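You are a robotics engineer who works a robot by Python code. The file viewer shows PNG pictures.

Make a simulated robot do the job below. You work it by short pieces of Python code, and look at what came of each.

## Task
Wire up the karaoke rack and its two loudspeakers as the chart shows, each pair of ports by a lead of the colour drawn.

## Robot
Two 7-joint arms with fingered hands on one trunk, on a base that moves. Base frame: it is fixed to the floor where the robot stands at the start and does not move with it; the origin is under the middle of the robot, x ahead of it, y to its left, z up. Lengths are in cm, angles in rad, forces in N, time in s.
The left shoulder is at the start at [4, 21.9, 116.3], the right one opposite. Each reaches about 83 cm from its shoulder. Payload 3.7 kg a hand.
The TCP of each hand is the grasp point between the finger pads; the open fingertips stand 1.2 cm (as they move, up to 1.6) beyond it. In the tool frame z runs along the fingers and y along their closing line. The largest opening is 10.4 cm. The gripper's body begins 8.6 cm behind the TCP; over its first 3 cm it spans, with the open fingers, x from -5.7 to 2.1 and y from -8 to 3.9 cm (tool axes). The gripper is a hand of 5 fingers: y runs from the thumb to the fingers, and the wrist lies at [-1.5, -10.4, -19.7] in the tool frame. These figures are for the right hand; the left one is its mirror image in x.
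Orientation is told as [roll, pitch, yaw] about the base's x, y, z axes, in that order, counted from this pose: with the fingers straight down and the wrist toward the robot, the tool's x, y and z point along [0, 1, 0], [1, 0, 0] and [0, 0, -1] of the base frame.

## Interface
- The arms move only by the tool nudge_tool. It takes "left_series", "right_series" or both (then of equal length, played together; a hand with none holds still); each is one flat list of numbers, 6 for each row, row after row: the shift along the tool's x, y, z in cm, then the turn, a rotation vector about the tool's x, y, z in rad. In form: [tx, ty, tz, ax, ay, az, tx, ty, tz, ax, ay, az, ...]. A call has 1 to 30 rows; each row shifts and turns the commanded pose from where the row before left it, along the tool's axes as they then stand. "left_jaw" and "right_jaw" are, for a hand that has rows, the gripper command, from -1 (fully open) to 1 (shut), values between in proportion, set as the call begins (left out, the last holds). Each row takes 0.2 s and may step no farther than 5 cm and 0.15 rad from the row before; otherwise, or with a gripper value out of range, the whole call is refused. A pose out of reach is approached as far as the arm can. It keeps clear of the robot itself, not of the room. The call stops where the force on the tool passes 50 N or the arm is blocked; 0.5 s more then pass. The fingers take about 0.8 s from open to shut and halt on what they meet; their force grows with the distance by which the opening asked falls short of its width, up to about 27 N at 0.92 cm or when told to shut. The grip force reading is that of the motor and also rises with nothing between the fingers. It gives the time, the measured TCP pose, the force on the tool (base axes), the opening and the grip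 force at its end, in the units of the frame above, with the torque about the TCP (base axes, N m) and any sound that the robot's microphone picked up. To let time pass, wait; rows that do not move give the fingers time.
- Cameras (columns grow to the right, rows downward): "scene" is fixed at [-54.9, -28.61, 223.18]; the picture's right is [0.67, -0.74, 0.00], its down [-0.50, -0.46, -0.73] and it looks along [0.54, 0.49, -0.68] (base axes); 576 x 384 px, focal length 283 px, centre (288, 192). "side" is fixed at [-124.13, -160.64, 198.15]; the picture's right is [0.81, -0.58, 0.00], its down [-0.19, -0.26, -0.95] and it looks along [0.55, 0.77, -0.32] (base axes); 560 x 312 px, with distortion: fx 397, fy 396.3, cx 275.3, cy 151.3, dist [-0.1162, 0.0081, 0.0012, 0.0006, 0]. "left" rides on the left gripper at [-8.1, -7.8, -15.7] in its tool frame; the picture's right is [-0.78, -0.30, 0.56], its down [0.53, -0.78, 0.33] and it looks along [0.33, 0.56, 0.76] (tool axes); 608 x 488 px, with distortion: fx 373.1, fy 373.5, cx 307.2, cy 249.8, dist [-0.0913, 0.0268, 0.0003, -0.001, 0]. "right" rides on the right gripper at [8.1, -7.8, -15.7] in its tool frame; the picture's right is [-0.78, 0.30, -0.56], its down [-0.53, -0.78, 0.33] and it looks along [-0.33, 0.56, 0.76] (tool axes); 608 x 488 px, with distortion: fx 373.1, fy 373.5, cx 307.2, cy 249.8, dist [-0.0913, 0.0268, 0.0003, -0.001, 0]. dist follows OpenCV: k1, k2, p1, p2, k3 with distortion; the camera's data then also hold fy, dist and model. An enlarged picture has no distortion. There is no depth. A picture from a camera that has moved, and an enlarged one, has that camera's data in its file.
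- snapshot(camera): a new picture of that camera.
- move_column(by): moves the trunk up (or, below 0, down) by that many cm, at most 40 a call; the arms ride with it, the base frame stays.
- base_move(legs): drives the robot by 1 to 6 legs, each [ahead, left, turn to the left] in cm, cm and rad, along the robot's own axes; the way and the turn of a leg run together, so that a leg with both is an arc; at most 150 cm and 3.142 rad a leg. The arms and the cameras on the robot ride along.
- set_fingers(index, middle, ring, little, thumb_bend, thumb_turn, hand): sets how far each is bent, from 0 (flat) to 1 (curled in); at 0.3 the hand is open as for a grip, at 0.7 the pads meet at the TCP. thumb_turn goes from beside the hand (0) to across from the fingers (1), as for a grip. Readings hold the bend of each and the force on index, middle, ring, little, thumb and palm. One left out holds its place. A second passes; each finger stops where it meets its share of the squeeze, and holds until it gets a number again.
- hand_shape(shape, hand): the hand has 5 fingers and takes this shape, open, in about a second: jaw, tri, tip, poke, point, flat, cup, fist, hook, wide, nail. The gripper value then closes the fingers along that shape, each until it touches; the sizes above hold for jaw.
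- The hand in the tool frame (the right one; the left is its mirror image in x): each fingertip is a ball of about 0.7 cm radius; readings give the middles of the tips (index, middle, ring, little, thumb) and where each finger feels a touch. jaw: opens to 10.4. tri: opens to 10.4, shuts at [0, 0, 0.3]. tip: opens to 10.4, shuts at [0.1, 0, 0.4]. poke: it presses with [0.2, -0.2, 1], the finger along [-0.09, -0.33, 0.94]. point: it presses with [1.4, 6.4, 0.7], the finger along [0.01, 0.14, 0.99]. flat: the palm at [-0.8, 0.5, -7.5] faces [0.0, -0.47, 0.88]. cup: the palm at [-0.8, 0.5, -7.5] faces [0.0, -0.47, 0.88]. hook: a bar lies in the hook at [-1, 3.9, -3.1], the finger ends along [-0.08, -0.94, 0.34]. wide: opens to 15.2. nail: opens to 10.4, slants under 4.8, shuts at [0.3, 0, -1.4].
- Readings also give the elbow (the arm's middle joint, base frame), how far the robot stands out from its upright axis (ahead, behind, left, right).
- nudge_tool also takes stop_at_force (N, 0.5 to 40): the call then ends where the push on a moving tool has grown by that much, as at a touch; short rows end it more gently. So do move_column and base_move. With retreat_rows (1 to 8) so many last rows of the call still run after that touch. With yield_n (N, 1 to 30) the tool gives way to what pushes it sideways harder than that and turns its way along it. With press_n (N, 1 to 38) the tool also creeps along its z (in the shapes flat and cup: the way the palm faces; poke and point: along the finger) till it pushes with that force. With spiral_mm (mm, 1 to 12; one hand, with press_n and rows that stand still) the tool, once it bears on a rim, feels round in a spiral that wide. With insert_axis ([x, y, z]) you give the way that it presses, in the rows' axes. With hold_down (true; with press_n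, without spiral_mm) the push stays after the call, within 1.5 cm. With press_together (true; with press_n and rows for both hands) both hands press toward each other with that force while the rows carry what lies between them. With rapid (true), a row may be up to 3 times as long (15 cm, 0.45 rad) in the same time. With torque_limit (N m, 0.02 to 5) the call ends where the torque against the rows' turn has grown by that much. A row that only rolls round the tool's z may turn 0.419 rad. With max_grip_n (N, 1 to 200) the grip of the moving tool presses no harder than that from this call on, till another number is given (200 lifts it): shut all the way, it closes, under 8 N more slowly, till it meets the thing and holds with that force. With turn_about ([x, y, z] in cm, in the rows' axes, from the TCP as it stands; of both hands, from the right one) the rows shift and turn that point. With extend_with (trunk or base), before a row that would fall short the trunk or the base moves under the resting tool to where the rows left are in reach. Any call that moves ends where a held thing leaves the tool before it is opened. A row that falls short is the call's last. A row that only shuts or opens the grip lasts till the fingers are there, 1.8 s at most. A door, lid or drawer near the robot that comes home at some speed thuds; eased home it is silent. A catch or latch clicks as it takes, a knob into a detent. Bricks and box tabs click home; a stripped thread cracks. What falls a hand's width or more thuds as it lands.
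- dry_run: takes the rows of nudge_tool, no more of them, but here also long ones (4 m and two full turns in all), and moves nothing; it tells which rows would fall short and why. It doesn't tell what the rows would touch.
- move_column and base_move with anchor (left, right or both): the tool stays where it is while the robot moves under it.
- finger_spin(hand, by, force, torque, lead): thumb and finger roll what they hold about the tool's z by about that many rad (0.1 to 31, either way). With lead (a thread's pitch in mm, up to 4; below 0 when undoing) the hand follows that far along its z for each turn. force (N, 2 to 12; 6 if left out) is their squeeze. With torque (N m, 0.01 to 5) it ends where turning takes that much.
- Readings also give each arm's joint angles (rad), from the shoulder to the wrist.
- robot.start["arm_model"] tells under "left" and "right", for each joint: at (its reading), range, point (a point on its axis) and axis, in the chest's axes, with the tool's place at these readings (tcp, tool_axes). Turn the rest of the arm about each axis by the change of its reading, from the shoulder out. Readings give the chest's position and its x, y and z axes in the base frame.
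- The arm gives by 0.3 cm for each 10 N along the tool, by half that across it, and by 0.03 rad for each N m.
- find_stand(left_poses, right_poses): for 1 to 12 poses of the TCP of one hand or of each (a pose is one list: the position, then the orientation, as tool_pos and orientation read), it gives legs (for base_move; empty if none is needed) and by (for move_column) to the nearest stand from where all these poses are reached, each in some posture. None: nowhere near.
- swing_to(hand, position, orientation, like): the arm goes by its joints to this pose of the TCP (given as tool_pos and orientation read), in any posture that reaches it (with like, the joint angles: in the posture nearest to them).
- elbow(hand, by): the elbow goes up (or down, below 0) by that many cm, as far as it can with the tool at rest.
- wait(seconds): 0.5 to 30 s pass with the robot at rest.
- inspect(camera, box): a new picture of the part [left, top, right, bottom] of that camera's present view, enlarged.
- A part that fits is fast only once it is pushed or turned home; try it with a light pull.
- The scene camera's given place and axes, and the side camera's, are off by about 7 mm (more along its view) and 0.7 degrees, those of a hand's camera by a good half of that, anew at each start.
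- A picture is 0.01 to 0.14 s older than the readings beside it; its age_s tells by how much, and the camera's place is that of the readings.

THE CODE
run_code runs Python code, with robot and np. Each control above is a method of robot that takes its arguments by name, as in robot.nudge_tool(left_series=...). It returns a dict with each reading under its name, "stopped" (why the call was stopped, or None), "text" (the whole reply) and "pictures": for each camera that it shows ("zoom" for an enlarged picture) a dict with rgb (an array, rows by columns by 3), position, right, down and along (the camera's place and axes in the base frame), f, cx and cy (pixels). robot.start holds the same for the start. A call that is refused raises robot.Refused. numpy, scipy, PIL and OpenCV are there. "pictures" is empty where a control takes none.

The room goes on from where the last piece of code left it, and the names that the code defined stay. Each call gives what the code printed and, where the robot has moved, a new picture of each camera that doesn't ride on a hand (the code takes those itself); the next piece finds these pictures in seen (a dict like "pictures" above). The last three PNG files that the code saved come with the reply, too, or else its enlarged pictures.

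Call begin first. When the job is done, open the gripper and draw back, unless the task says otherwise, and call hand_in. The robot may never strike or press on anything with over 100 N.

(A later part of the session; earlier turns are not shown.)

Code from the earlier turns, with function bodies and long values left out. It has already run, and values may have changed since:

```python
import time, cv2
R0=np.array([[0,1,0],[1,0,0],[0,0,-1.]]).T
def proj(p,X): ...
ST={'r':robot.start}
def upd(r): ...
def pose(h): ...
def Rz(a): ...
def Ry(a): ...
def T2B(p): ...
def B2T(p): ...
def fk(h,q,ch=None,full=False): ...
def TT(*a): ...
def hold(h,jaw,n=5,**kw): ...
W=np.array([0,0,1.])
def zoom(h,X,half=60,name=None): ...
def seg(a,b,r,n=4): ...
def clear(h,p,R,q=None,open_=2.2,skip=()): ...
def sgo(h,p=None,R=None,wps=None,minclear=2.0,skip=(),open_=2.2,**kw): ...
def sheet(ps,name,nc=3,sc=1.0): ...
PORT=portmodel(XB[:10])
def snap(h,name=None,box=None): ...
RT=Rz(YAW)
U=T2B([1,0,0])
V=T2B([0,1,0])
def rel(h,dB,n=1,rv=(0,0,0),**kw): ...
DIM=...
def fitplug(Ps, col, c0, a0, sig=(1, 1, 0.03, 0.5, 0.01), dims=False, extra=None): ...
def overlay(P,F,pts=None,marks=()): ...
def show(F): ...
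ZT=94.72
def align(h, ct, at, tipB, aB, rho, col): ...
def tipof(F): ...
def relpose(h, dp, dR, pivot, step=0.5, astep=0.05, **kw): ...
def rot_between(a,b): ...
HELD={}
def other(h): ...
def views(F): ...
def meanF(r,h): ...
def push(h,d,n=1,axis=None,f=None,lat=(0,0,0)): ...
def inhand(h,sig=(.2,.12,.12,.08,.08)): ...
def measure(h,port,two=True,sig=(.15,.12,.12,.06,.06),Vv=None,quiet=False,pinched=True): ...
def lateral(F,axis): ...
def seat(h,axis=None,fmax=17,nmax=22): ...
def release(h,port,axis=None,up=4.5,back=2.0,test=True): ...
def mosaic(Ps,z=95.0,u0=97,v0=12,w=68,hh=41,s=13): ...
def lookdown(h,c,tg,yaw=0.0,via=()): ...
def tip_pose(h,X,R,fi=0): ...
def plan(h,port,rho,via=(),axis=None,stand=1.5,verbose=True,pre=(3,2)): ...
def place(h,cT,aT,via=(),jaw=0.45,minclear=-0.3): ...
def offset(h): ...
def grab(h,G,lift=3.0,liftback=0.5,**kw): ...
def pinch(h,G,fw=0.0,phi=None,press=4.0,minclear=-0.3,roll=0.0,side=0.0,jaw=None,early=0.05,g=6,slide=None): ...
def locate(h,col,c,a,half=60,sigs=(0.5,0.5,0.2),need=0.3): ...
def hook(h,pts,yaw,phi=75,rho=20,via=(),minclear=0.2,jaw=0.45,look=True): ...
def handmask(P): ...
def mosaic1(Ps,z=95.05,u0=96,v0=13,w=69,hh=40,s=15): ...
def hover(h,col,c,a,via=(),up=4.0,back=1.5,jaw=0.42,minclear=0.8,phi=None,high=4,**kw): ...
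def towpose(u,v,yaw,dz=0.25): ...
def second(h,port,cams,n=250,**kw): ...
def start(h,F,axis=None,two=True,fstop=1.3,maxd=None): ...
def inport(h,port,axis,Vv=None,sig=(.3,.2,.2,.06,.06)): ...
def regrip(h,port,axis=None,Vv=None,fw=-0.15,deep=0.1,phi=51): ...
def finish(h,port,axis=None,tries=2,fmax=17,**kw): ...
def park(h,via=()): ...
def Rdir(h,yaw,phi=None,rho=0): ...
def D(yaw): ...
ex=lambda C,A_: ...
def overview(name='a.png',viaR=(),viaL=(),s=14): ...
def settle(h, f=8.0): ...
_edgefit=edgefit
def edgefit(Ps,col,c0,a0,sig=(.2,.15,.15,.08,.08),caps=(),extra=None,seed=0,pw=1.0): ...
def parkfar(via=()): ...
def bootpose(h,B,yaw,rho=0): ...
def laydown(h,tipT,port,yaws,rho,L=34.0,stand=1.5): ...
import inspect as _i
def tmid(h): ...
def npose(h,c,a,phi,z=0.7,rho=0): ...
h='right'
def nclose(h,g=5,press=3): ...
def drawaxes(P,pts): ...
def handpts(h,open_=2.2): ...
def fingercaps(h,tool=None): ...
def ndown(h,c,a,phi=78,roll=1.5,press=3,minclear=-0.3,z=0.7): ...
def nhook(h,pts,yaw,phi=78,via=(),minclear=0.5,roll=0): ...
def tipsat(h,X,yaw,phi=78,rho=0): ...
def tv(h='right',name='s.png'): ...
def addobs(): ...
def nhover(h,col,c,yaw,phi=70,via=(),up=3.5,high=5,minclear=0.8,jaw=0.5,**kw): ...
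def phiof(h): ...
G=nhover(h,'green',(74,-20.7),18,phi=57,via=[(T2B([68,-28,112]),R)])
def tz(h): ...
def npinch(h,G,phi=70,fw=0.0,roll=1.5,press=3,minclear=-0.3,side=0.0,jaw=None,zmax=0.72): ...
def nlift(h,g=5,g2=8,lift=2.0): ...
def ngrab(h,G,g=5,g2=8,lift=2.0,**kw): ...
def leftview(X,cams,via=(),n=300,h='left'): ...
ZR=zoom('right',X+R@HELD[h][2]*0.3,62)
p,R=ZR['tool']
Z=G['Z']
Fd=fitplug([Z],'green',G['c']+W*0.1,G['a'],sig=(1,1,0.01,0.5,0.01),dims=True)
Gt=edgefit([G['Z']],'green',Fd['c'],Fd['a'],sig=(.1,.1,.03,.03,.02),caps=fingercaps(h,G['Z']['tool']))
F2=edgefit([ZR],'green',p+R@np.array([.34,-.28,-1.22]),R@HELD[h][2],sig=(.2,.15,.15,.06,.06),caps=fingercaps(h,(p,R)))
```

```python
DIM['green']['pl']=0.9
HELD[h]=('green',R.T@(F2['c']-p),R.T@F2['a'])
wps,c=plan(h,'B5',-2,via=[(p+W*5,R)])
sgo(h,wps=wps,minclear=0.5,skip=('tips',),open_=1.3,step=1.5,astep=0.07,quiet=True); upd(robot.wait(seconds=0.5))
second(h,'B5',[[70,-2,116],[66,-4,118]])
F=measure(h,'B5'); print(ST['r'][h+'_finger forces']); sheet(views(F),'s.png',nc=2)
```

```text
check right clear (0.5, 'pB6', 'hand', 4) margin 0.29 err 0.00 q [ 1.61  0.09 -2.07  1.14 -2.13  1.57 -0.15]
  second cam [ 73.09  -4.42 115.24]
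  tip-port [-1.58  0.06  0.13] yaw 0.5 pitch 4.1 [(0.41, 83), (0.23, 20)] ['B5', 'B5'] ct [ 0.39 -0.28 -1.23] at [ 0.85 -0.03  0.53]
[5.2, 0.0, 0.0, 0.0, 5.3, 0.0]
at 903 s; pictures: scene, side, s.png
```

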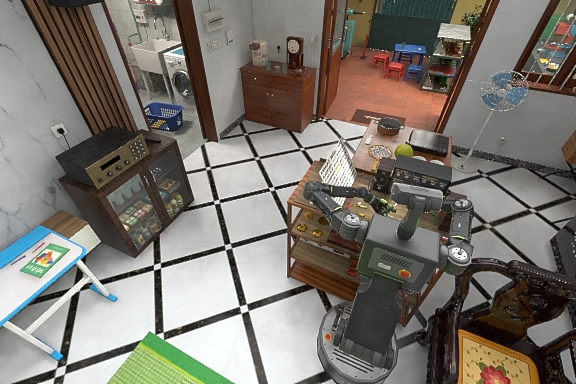

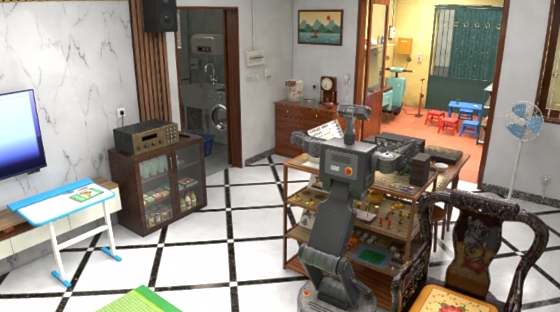

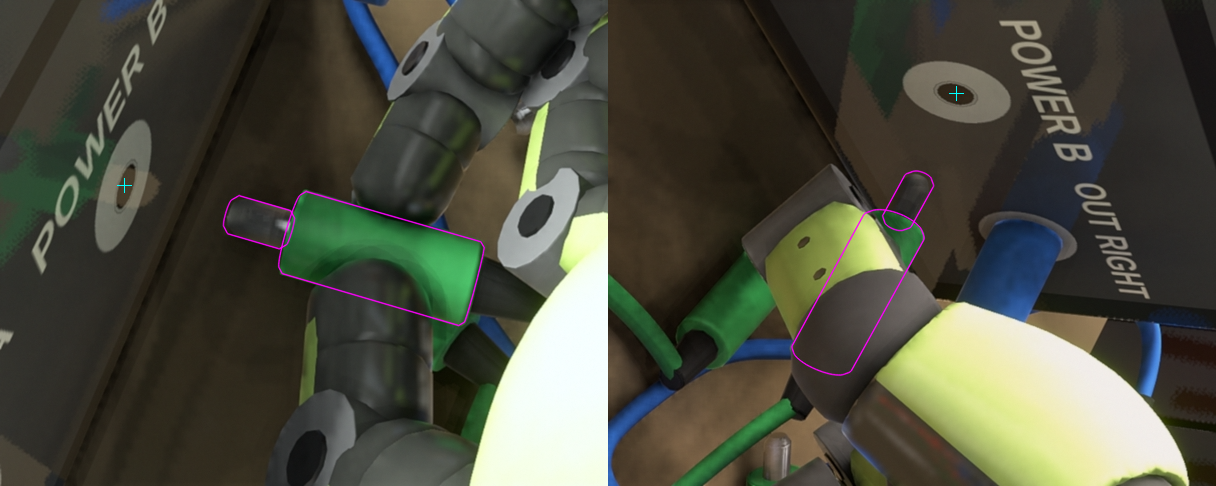

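```python
def ncorrect(h,F,stand,keep=0.0,axis=None):
    axis=U if axis is None else axis
    want=axis*np.cos(np.radians(keep))+W*np.sin(np.radians(keep))
    tip=tipof(F); r=relpose(h,PORT[F['port']]-axis*stand-tip,rot_between(F['a'],want),tip); upd(robot.wait(seconds=0.5)); return r
ncorrect(h,F,0.4,keep=2.5); F=measure(h,'B5'); ims=views(F)
print(clear(h,pose(h)[0]+U*1.3,pose(h)[1],open_=1.3,skip=('tips','pB6')))
d0=(tipof(F)-PORT['B5'])@U
r=push(h,-d0-0.1,lat=lateral(F,U))
for k in range(4):
    r=push(h,0.18,f=2.5)
    if -meanF(r,h)@U>1.5: break
F=measure(h,'B5',sig=(.3,.12,.12,.08,.08)); sheet(ims+views(F),'s.png',nc=2)
```

```text
tip-port [-0.38  0.03  0.02] yaw -0.7 pitch 1.3 [(0.38, 83), (0.09, 4)] ['B5', 'B5'] ct [ 0.38 -0.28 -1.23] at [ 0.84 -0.02  0.55]
(0.7, 'rack', 'cam', 50)
  push 0.28  uvz [ 88.68 -35.36  96.75] F [-0.3 -0.3  0. ] T [-0.01  0.    0.04] fing 5.2 5.3  
  push 0.18  uvz [ 88.82 -35.46  96.78] F [-0.7  0.5 -0.2] T [-0.01 -0.02  0.03] fing 5.3 5.4  
  push 0.18  uvz [ 88.97 -35.46  96.71] F [-1.6  0.4 -0. ] T [-0.01 -0.03 -0.01] fing 5.3 5.2  
  tip-port [ 0.16 -0.15 -0.07] yaw -1.7 pitch -1.3 [(0.34, 81)] [None] ct [ 0.37 -0.3  -1.34] at [ 0.81 -0.    0.59]
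at 908 s; pictures: scene, side, s.png
```

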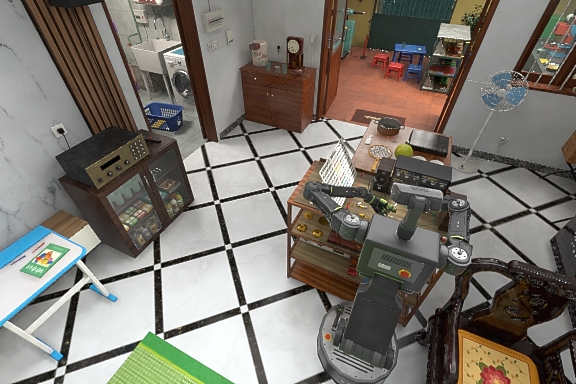

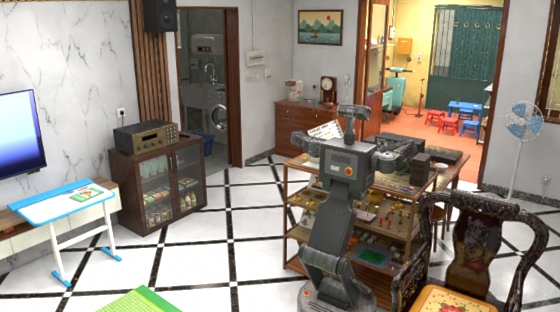

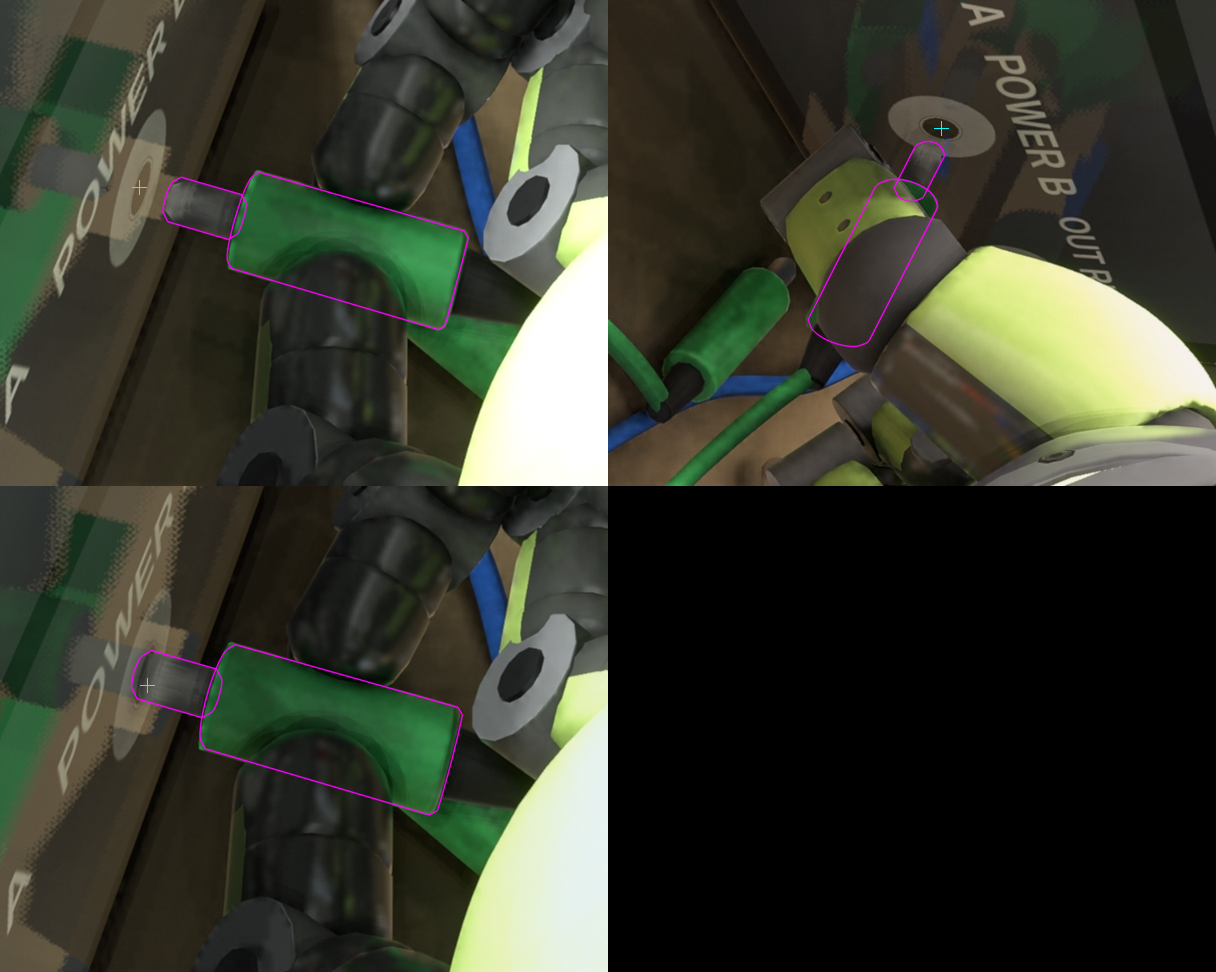

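```python
ZL=zoom('left',PORT['B5']-U*0.7,36)
r=hold(h,1,n=3,max_grip_n=12); r=upd(robot.wait(seconds=0.5)); print(r[h+'_finger forces'],B2T(meanF(r,h)))
for k in range(3):
    r=push(h,0.15)
    if r['snd'] or -meanF(r,h)@U>6: break
ZL2=zoom('left',PORT['B5']-U*0.7,36); ZR=zoom(h,PORT['B5']-U*1.5,62)
sheet([ZL,ZL2,ZR],'s.png',nc=2)
```

```text
[6.5, 0.0, 0.0, 0.0, 5.7, 0.0] [-2.03 -0.61 -0.06]
  push 0.15  uvz [ 88.97 -35.42  96.65] F [-1.7 -1.4 -0.1] T [ 0.03  0.01 -0.01] fing 10.7 9.5  
  push 0.15  uvz [ 89.25 -35.63  96.82] F [-2.9 -2.3  0.3] T [ 0.05 -0.05 -0.01] fing 13.6 11.2  
  push 0.15  uvz [ 89.32 -35.6   96.86] F [-4.7 -4.1  1.3] T [ 0.03 -0.06 -0.03] fing 14.5 11.1
at 913 s; pictures: scene, side, s.png
```

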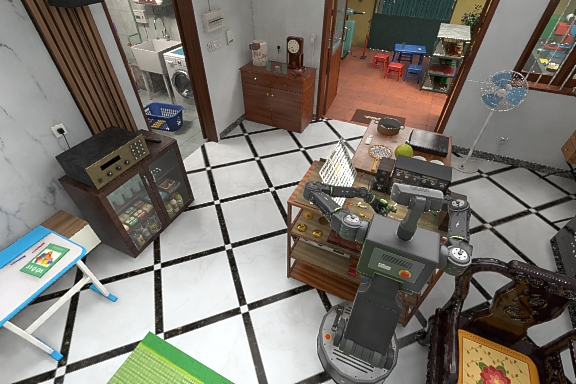

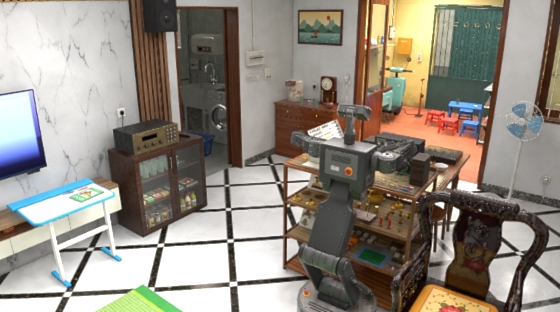

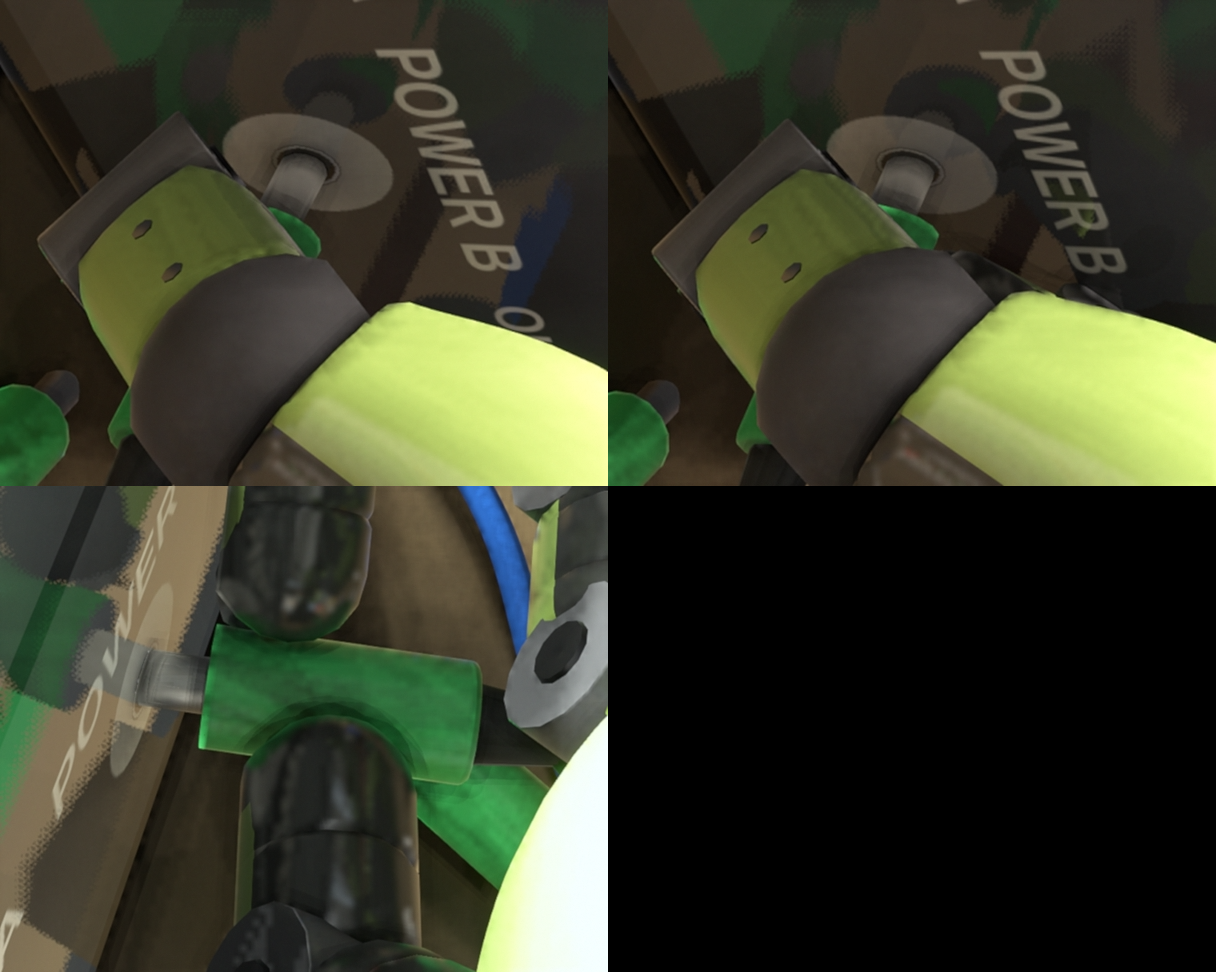

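```python
r=ST['r']; print(r[h+'_fingertips'],r[h+'_bend'],r.get(h+'_touch'),r[h+'_finger_force'])
p,R=pose(h); print(B2T(np.array(r[h+'_fingertips'])@R.T+p))
F=inport(h,'B5',U,V,sig=(.3,.25,.25,.2,.15)); 
Fx=edgefit([ZR],'green',F['c'],F['a'],sig=(.3,.25,.25,.2,.15),caps=fingercaps(h,ZR['tool'])); show(Fx); print(B2T(tipof(Fx)-PORT['B5']))
sheet([views(F)[0],overlay(ZR,Fx,marks=[PORT['B5']]),snap(h)],'s.png',nc=2)
```

```text
[[1.02, 0.79, -1.32], [-0.81, -0.19, -5.82], [-2.49, -0.5, -6.52], [-3.72, -0.5, -7.06], [0.06, -1.34, -1.51]] [0.75, 1.0, 1.0, 1.0, 0.5, 1.0] [[1.06, 0.26, -0.68], None, None, None, [0.45, -0.86, -0.84]] 11.9
[[ 89.38 -36.33  98.55]
 [ 85.35 -35.1  101.17]
 [ 83.59 -34.74 100.78]
 [ 82.27 -34.69 100.52]
 [ 88.56 -34.18  98.09]]
  depth 0.27 of 0.90 yaw 6.0 pitch -3.7 [(0.29, 82)] None ct [ 0.23 -0.25 -1.43]
green c [ 88.6  -35.21  98.45] yaw 6.9 pitch -1.0 r 0.577 L 2.600 [(0.32, 84)]
[0.25 0.05 0.37]
at 918 s; pictures: s.png
```

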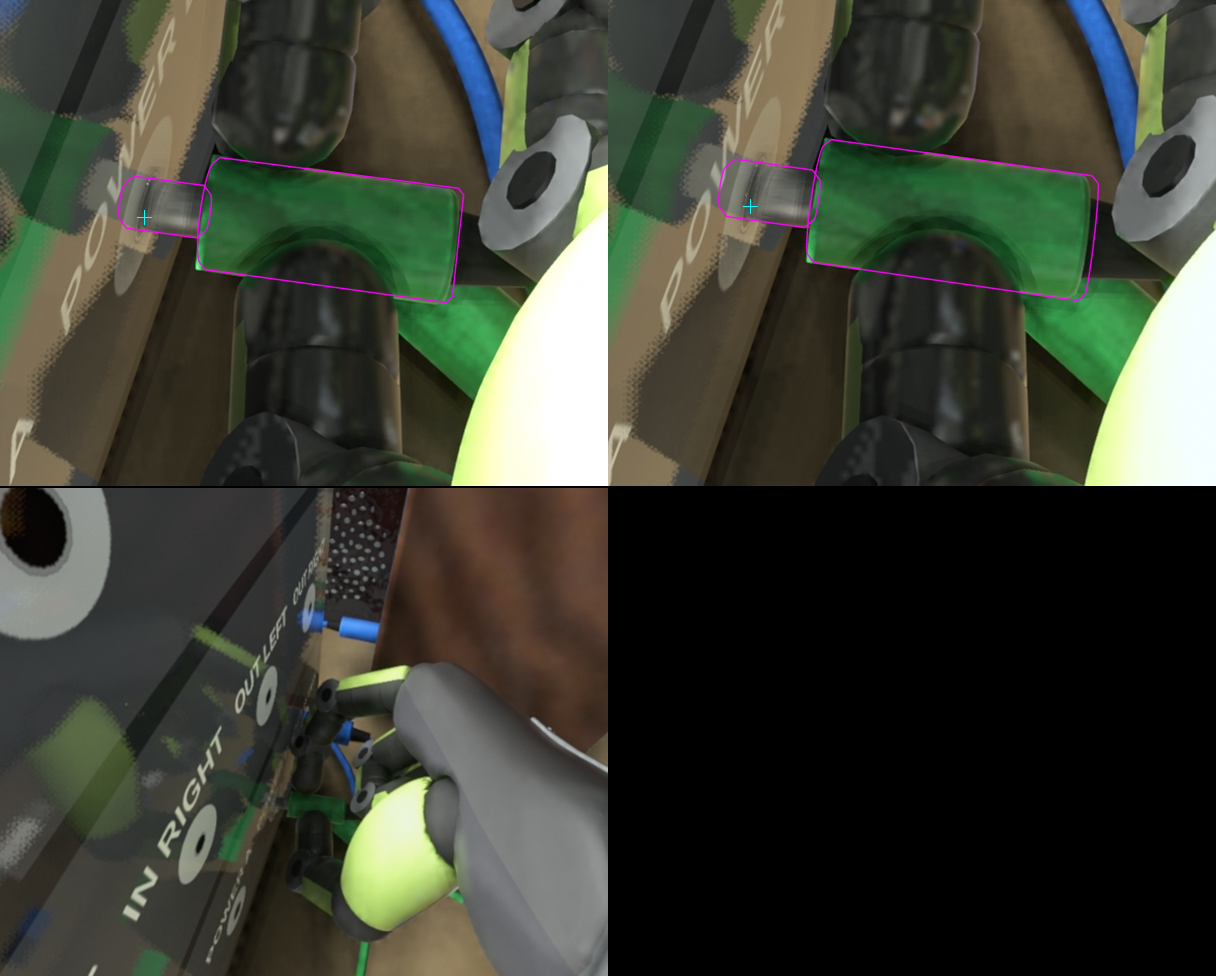

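```python
def st(h):
    r=ST['r']; print('  ',r[h+'_finger forces'][0],r[h+'_finger forces'][4],r[h+'_fingertips'][0],r[h+'_fingertips'][4],'F',B2T(meanF(r,h)).round(1),'gf',r[h+'_finger_force'],'w',r[h+'_gripper_width'],r[h+'_bend'])
r=hold(h,1,n=3,max_grip_n=4); r=upd(robot.wait(seconds=0.5)); st(h)
r=rel(h,-U*0.15+V*0.0); r=upd(robot.wait(seconds=0.5)); st(h)
sheet([zoom('left',PORT['B5']-U*0.7,36),zoom(h,PORT['B5']-U*1.5,90)],'s.png',nc=2)
```

```text
5.5 6.3 [0.42, 0.79, -1.17] [0.17, -1.38, -1.42] F [0.2 0.5 1.6] gf 3.2 w 0.3 [0.75, 0.97, 0.99, 1.0, 0.5, 1.0]
   4.6 5.5 [0.42, 0.79, -1.17] [0.17, -1.38, -1.42] F [-0.4  0.1  0.1] gf 3.1 w 0.31 [0.75, 0.97, 0.99, 1.0, 0.5, 1.0]
at 924 s; pictures: scene, side, s.png
```

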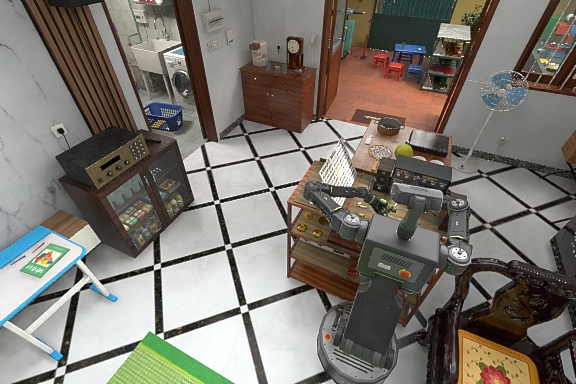

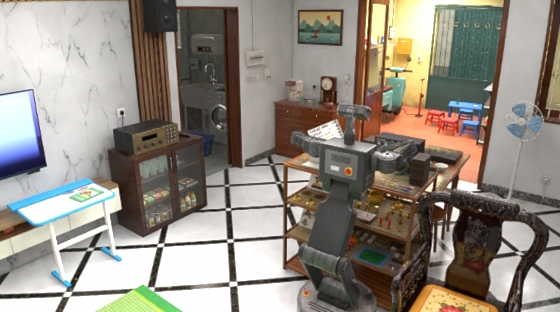

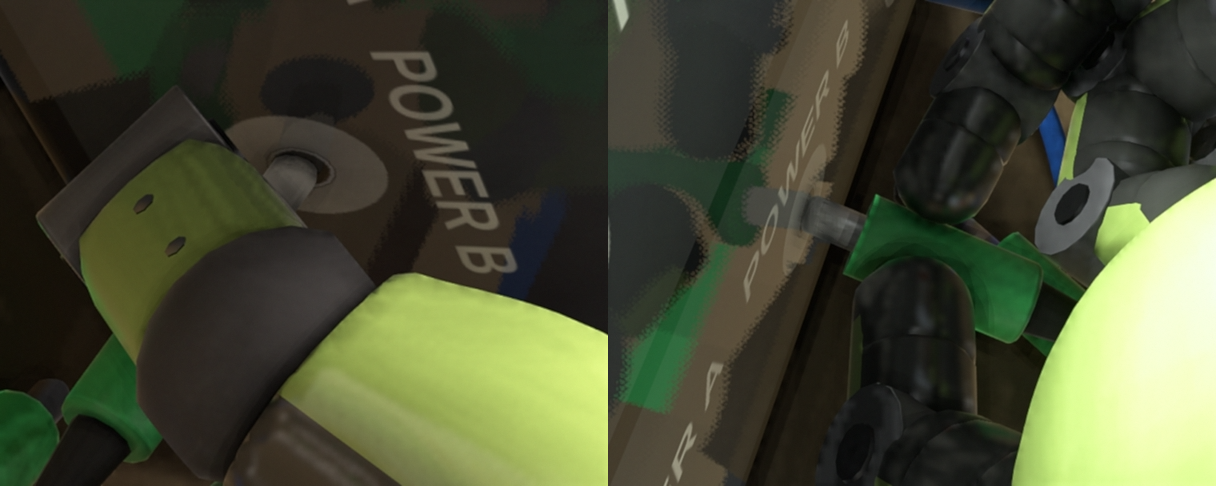

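```python
r=rel(h,-U*3+W*0.7,4); upd(robot.wait(seconds=0.5)); st(h)
col,ct,at=HELD[h]; HELD[h]=(col,np.array([-0.3,-0.3,-1.2]),np.array([0.95,0,0.3])); F=inhand(h,sig=(.3,.15,.3,.12,.25)); print('phi',phiof(h),offset(h))
sheet([overlay(F['Z'],F),snap('left')],'s.png',nc=2)
```

```text
4.7 5.4 [0.42, 0.79, -1.17] [0.17, -1.38, -1.42] F [ 0.1  0.3 -0. ] gf 2.8 w 0.31 [0.75, 0.97, 0.99, 1.0, 0.5, 1.0]
  held 4.7 5.4 ct [-0.1  -0.33 -1.08] at [0.92 0.03 0.38] [(0.37, 81)] tips [0.42, 0.79, -1.17] [0.17, -1.38, -1.42]
phi 67.66443819548219 (0.3507700140169028, -0.28890443097466456)
at 926 s; pictures: scene, side, s.png
```

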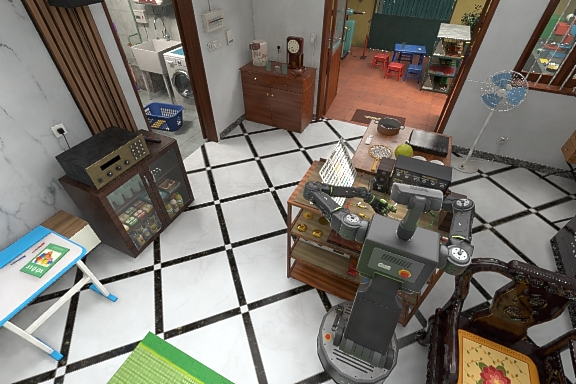

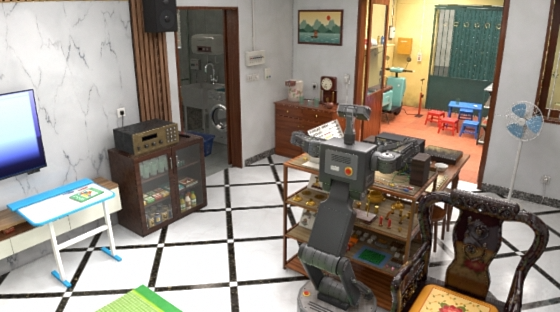

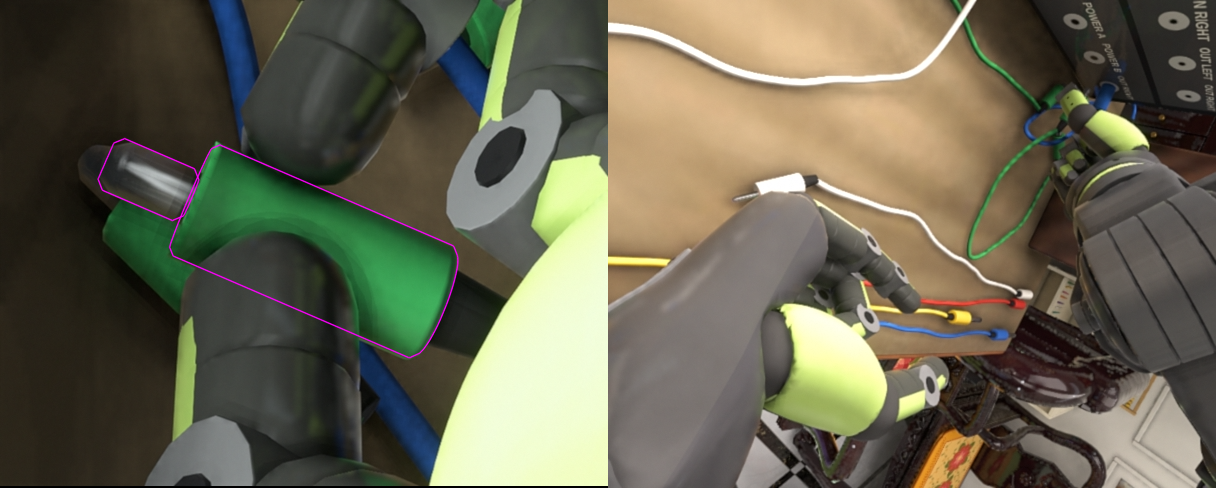

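```python
def nplace(h,c,yaw,via=(),minclear=-0.3,jaw=0.5,look=True):
    col,ct,at=HELD[h]; a=D(yaw); cB=T2B([c[0],c[1],ZT+DIM[col]['r']]); D_=DIM[col]; s=1 if h=='right' else -1
    rev=at[0]*s<0
    if rev: p1,R1=align(h,ct,-at,cB-a*(D_['L']/2+D_['pl']),-a,0,col)
    else: p1,R1=align(h,ct,at,cB+a*(D_['L']/2+D_['pl']),a,0,col)
    sgo(h,wps=list(via)+[(p1+W*2.5,R1),(p1+W*0.6,R1)],minclear=minclear,skip=('tips','table'),open_=1.3,step=1.5,astep=0.07,quiet=True)
    r=rel(h,-W*1.0,4,stop_at_force=2.0); r=rel(h,W*0.1); r=hold(h,jaw,n=3,max_grip_n=200); r=rel(h,W*3-(-a if rev else a)*0.8-R1[:,1]*1.0,3); upd(robot.wait(seconds=0.5))
    if look: return locate(h,col,cB,a,half=62 if D_['pl']<2 else 70)
G=nplace(h,(78,-27.5),10)
a,G2=npinch(h,G,phi=57,fw=-0.45)
r=nclose(h,g=5,press=6); r=rel(h,W*2,3); upd(robot.wait(seconds=0.5)); F=inhand(h); print('phi',phiof(h),offset(h)); st(h)
sheet([overlay(G['Z'],G),overlay(F['Z'],F)],'s.png',nc=2)
```

```text
green c [ 77.82 -27.43  95.3 ] yaw 9.8 pitch 1.3 r 0.577 L 2.600 [(0.38, 97)]
right t=934.3 stop: None uvz [ 77.72 -27.08  96.47] F(uvz) [0.32 0.01 0.7 ] w 2.67 gf 0.1 q [ 1.67  0.09 -1.98  1.59 -2.05  1.74 -0.05]
   | right hand out of reach, approached as far as the arm can: row 2 (row 2: the arm would meet the other arm; short by 1.0 cm and 0.105 rad)
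Traceback (most recent call last):
  File "code160", line 11, in <module>
    a,G2=npinch(h,G,phi=57,fw=-0.45)
         ~~~~~~^^^^^^^^^^^^^^^^^^^^^
  File "code149", line 5, in npinch
    sgo(h,pg+W*1.5,Rg,minclear=minclear,skip=('tips','table'),quiet=True,step=1.5,jaw=jaw); upd(robot.wait(seconds=0.6))
    ~~~^^^^^^^^^^^^^^^^^^^^^^^^^^^^^^^^^^^^^^^^^^^^^^^^^^^^^^^^^^^^^^^^^^^^^^^^^^^^^^^^^^^
  File "code32", line 52, in sgo
    if r['stopped'] or r['short']: raise RuntimeError('stopped')
                                   ^^^^^^^^^^^^^^^^^^^^^^^^^^^^^
RuntimeError: stopped
at 934 s; pictures: scene, side, 1234_zoom.png
```

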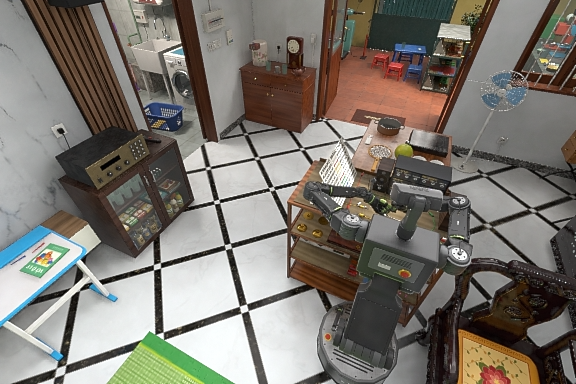

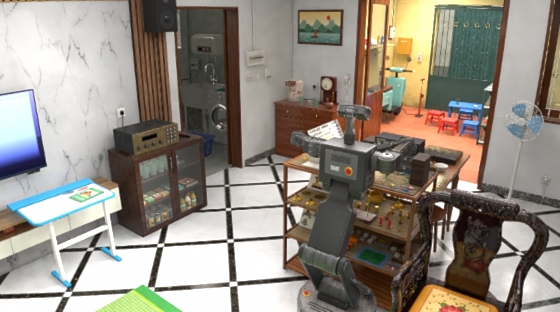

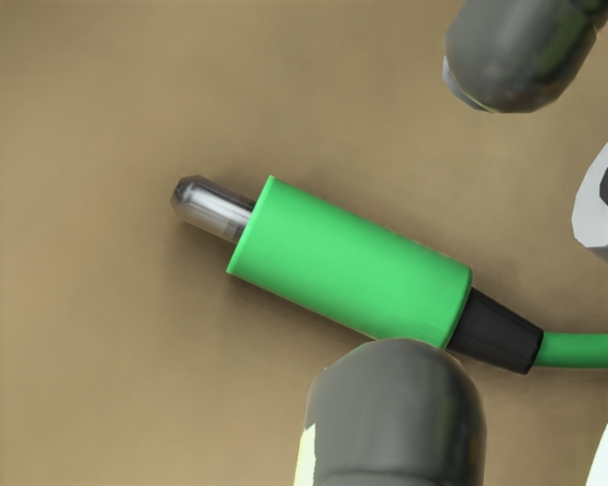

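```python
LV2=(T2B([62,4,124]),RT@Rz(0.2)@Ry(-0.2)@R0)
pl,Rl=pose('left'); sgo('left',wps=[(pl+V*6+W*3,Rl),LV2],quiet=True)
_clear0=clear
_oc={}
def otherS(h):
    o=other(h); r=ST['r']; key=(o,tuple(r[o+'_tool_pos']),tuple(r[o+'_orientation']),r[o+'_shape'])
    if _oc.get(h,(None,))[0]!=key:
        po,Ro=pose(o); pts=fk(o,np.array(r[o+'_joint angles']),full=True)[2]; SO=handpts(o); SO=np.c_[SO[:,:3]@Ro.T+po,SO[:,3]]
        _oc[h]=(key,np.vstack([SO,seg(pts[1],pts[3],5.5,6)+seg(pts[3],pts[5],5.0,7)]))
    return _oc[h][1]
def clear(h,p,R,q=None,open_=2.2,skip=()):
    best=_clear0(h,p,R,q,open_,skip)
    if 'other' in skip: return best
    SO=otherS(h); S_=handpts(h,open_); X=np.c_[S_[:,:3]@R.T+p,S_[:,3]]
    if q is not None:
        pts=fk(h,q,full=True)[2]; X=np.vstack([X,seg(pts[3],pts[5],5.0,7)])
    dd=(np.linalg.norm(X[:,None,:3]-SO[None,:,:3],axis=2)-X[:,3:]-SO[None,:,3]).min()-1.0
    return (round(float(dd),1),'other arm','',0) if dd<best[0] else best
a,G2=npinch(h,G,phi=57,fw=-0.45)
r=nclose(h,g=5,press=6); r=rel(h,W*2,3); upd(robot.wait(seconds=0.5)); F=inhand(h); print('phi',phiof(h),offset(h)); st(h)
sheet([overlay(G['Z'],G),overlay(F['Z'],F)],'s.png',nc=2)
```

```text
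tips z-ZT [0.34 0.44] F [0.5 0.8 2.3] [0.0, 0.0, 0.1, 0.0, 1.9, 0.0] [None, None, None, None, [-0.2, -2.32, -0.69]]
  closed  [7.8, 0.1, 0.0, 0.1, 9.6, 0.0] 0.49 [0.37 0.5 ]
  held 5.7 5.5 ct [ 0.54 -0.26 -1.25] at [ 0.89 -0.13  0.44] [(0.38, 79)] tips [0.37, 0.76, -1.31] [0.28, -1.38, -1.56]
phi 63.75737545195599 (0.06834016740123047, 0.2661677779493838)
   5.7 5.5 [0.37, 0.76, -1.31] [0.28, -1.38, -1.56] F [-0.2 -0.  -0.4] gf 5.0 w 0.41 [0.75, 1.0, 1.0, 1.0, 0.5, 1.0]
at 947 s; pictures: scene, side, s.png
```

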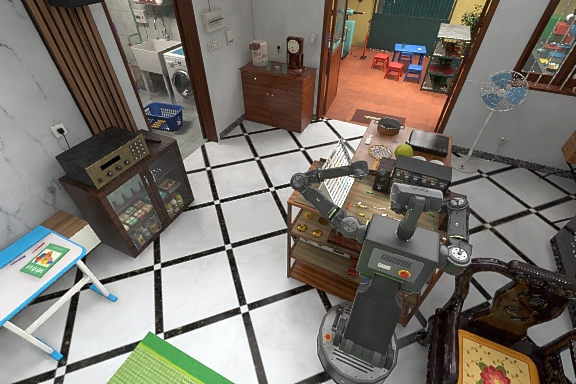

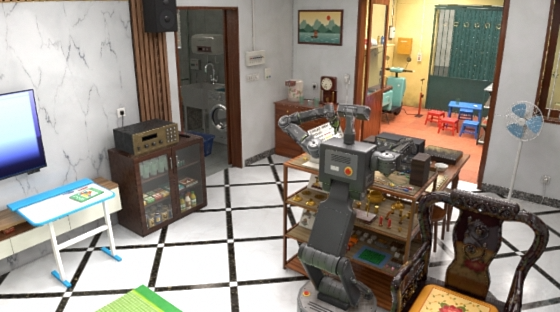

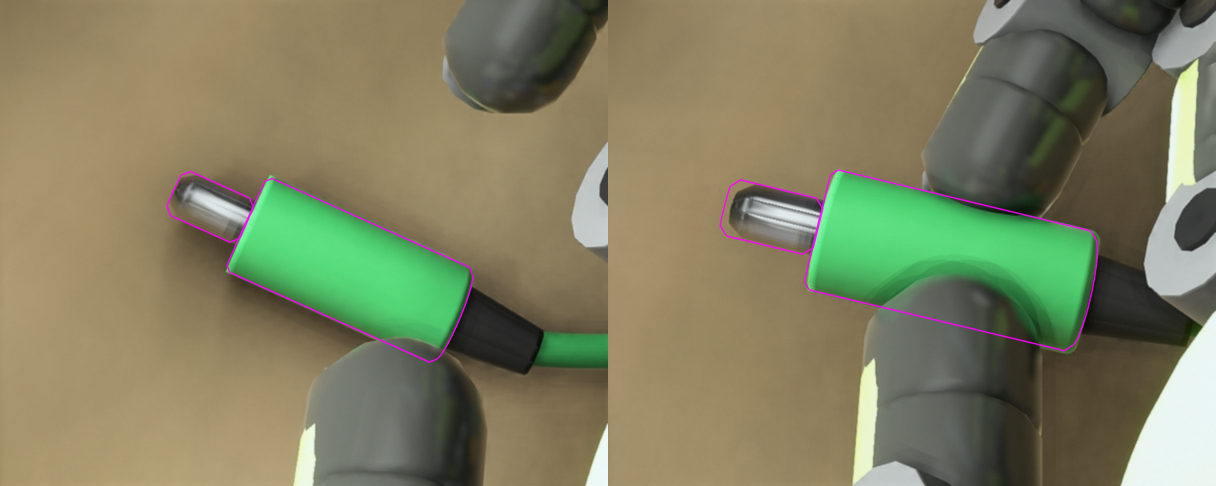

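```python
Z=F['Z']; p,R=Z['tool']
for sd in range(4):
    Fx=_edgefit([Z],'green',p+R@np.array([.55,-.28,-1.25]),R@np.array([.83,-.06,.55]),(.15,.1,.1,.07,.1),fingercaps(h,(p,R)),None,sd,1.0); print(R.T@(Fx['c']-p),R.T@Fx['a'],Fx['inl'])
HELD[h]=('green',R.T@(Fx['c']-p),R.T@Fx['a']); print(phiof(h))
wps,c=plan(h,'B5',-2,via=[(p+W*3,R)])
sgo(h,wps=wps,minclear=0.5,skip=('tips',),open_=1.3,step=1.5,astep=0.07,quiet=True); upd(robot.wait(seconds=0.5))
second(h,'B5',[[64,-12,122],[62,-8,122]])
F=measure(h,'B5'); st(h); sheet(views(F),'s.png',nc=2)
```

```text
[ 0.54 -0.28 -1.31] [ 0.85 -0.08  0.52] [(0.37, 83)]
[ 0.54 -0.29 -1.31] [ 0.85 -0.08  0.52] [(0.37, 83)]
[ 0.54 -0.29 -1.31] [ 0.85 -0.08  0.52] [(0.37, 83)]
[ 0.54 -0.28 -1.31] [ 0.85 -0.08  0.52] [(0.37, 83)]
58.43419008284759
check right clear (-0.4, 'rack', 'cam', 50) margin 0.33 err 0.00 q [ 1.61  0.05 -2.05  1.02 -2.04  1.61 -0.25]
  second cam [ 67.17 -14.58 121.46]
  tip-port [-1.69  0.11  0.16] yaw 1.5 pitch 4.5 [(0.43, 81)] ['B5'] ct [ 0.55 -0.26 -1.22] at [ 0.89 -0.11  0.45]
   5.7 5.5 [0.37, 0.76, -1.31] [0.28, -1.38, -1.56] F [-0.1  0.1 -0.1] gf 5.4 w 0.42 [0.75, 1.0, 1.0, 1.0, 0.5, 1.0]
at 954 s; pictures: scene, side, s.png
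```

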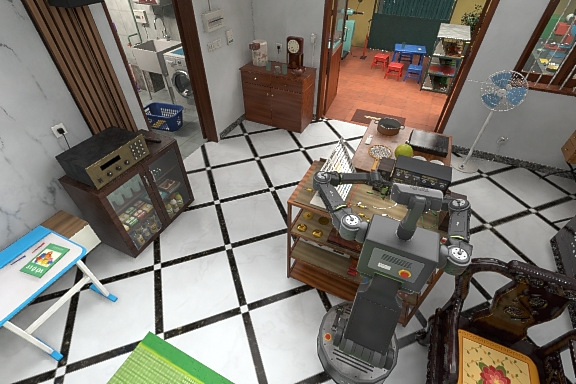

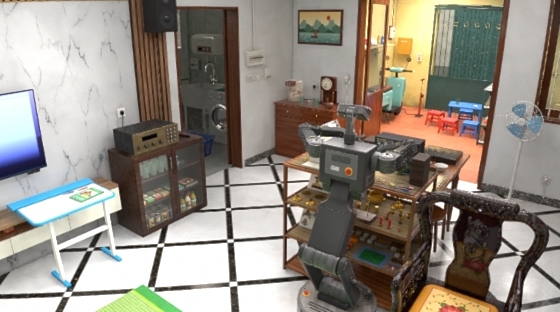

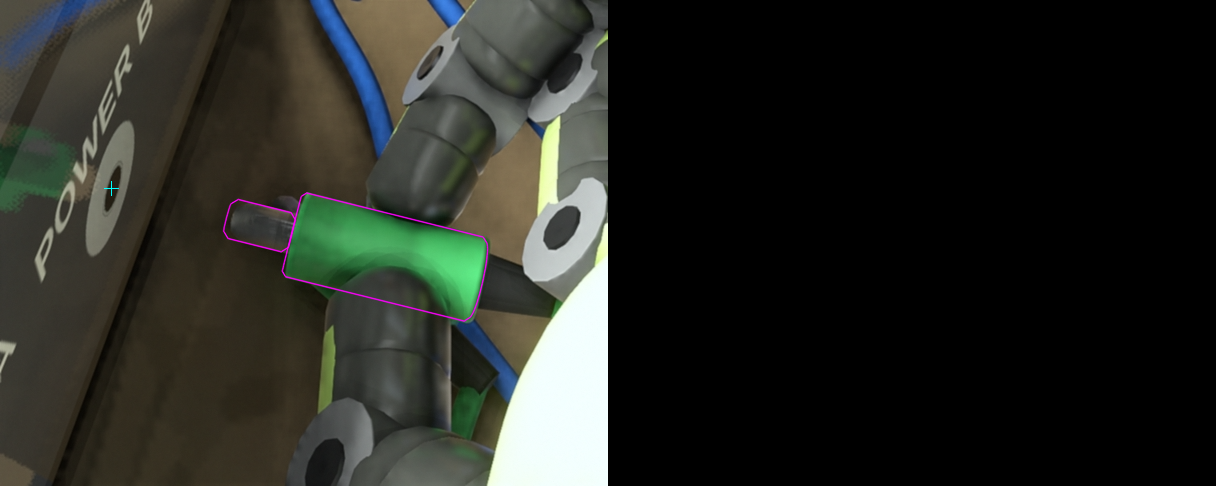

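```python
p,R=pose(h); Xc=p+R@np.array([8.5,-8.3,-16.5]); print(B2T(Xc))
second(h,'B5',[[76,-2,116],[74,-2,118]])
Zc=zoom('left',Xc,130); im=np.ascontiguousarray(np.asarray(Zc['rgb']).copy()); u_,v_=proj(Zc,Xc); d=(Xc-Zc['position'])@Zc['along']; cv2.circle(im,(int(u_),int(v_)),int(Zc['f']*2.2/d),(255,0,255),1)
F=measure(h,'B5'); sheet(views(F)+[im,snap('left')],'s.png',nc=2)
```

```text
[ 86.23 -26.29 114.97]
  second cam [ 72.62  -1.78 120.55]
  tip-port [-1.71  0.05  0.04] yaw 1.2 pitch 4.0 [(0.42, 79), (0.17, 8)] ['B5', 'B5'] ct [ 0.5  -0.21 -1.12] at [ 0.88 -0.1   0.46]
at 957 s; pictures: scene, side, s.png
```

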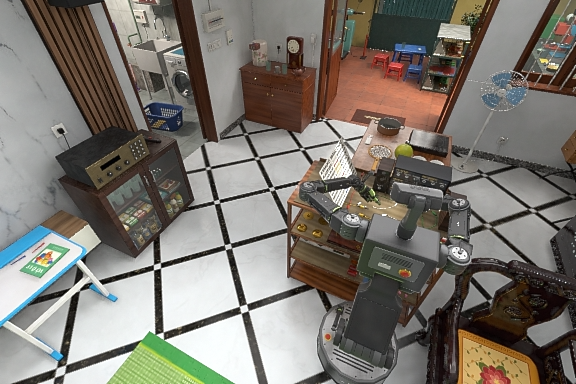

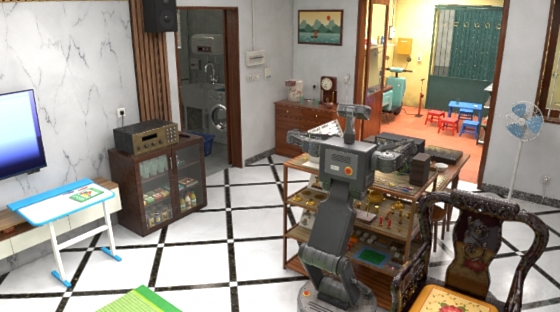

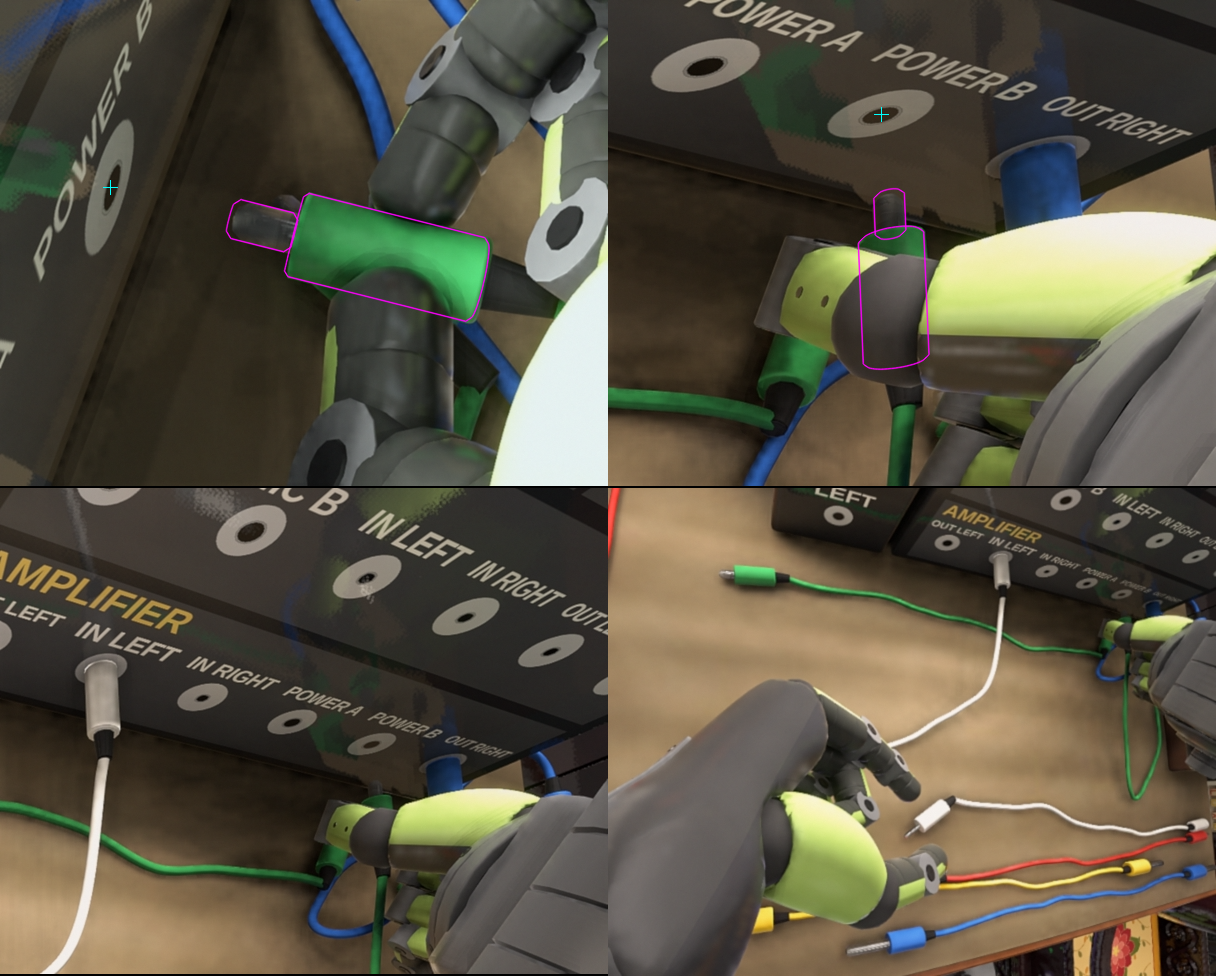

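```python
PL0=pose('left')
ok=leftview(Xc,[[78,0,124],[76,-2,126],[80,2,122]])
Zc=zoom('left',Xc-U*2,150); im=np.ascontiguousarray(np.asarray(Zc['rgb']).copy()); u_,v_=proj(Zc,Xc); d=(Xc-Zc['position'])@Zc['along']; cv2.circle(im,(int(u_),int(v_)),int(Zc['f']*2.2/d),(255,0,255),1)
Zs=zoom('scene',Xc,25); im2=np.ascontiguousarray(np.asarray(Zs['rgb']).copy()); u_,v_=proj(Zs,Xc); d=(Xc-Zs['position'])@Zs['along']; cv2.circle(im2,(int(u_),int(v_)),int(Zs['f']*2.2/d),(255,0,255),1)
sheet([im,im2],'s.png',nc=2)
```

```text
cam [ 77.75  -0.27 122.34]
at 958 s; pictures: scene, side, s.png
```

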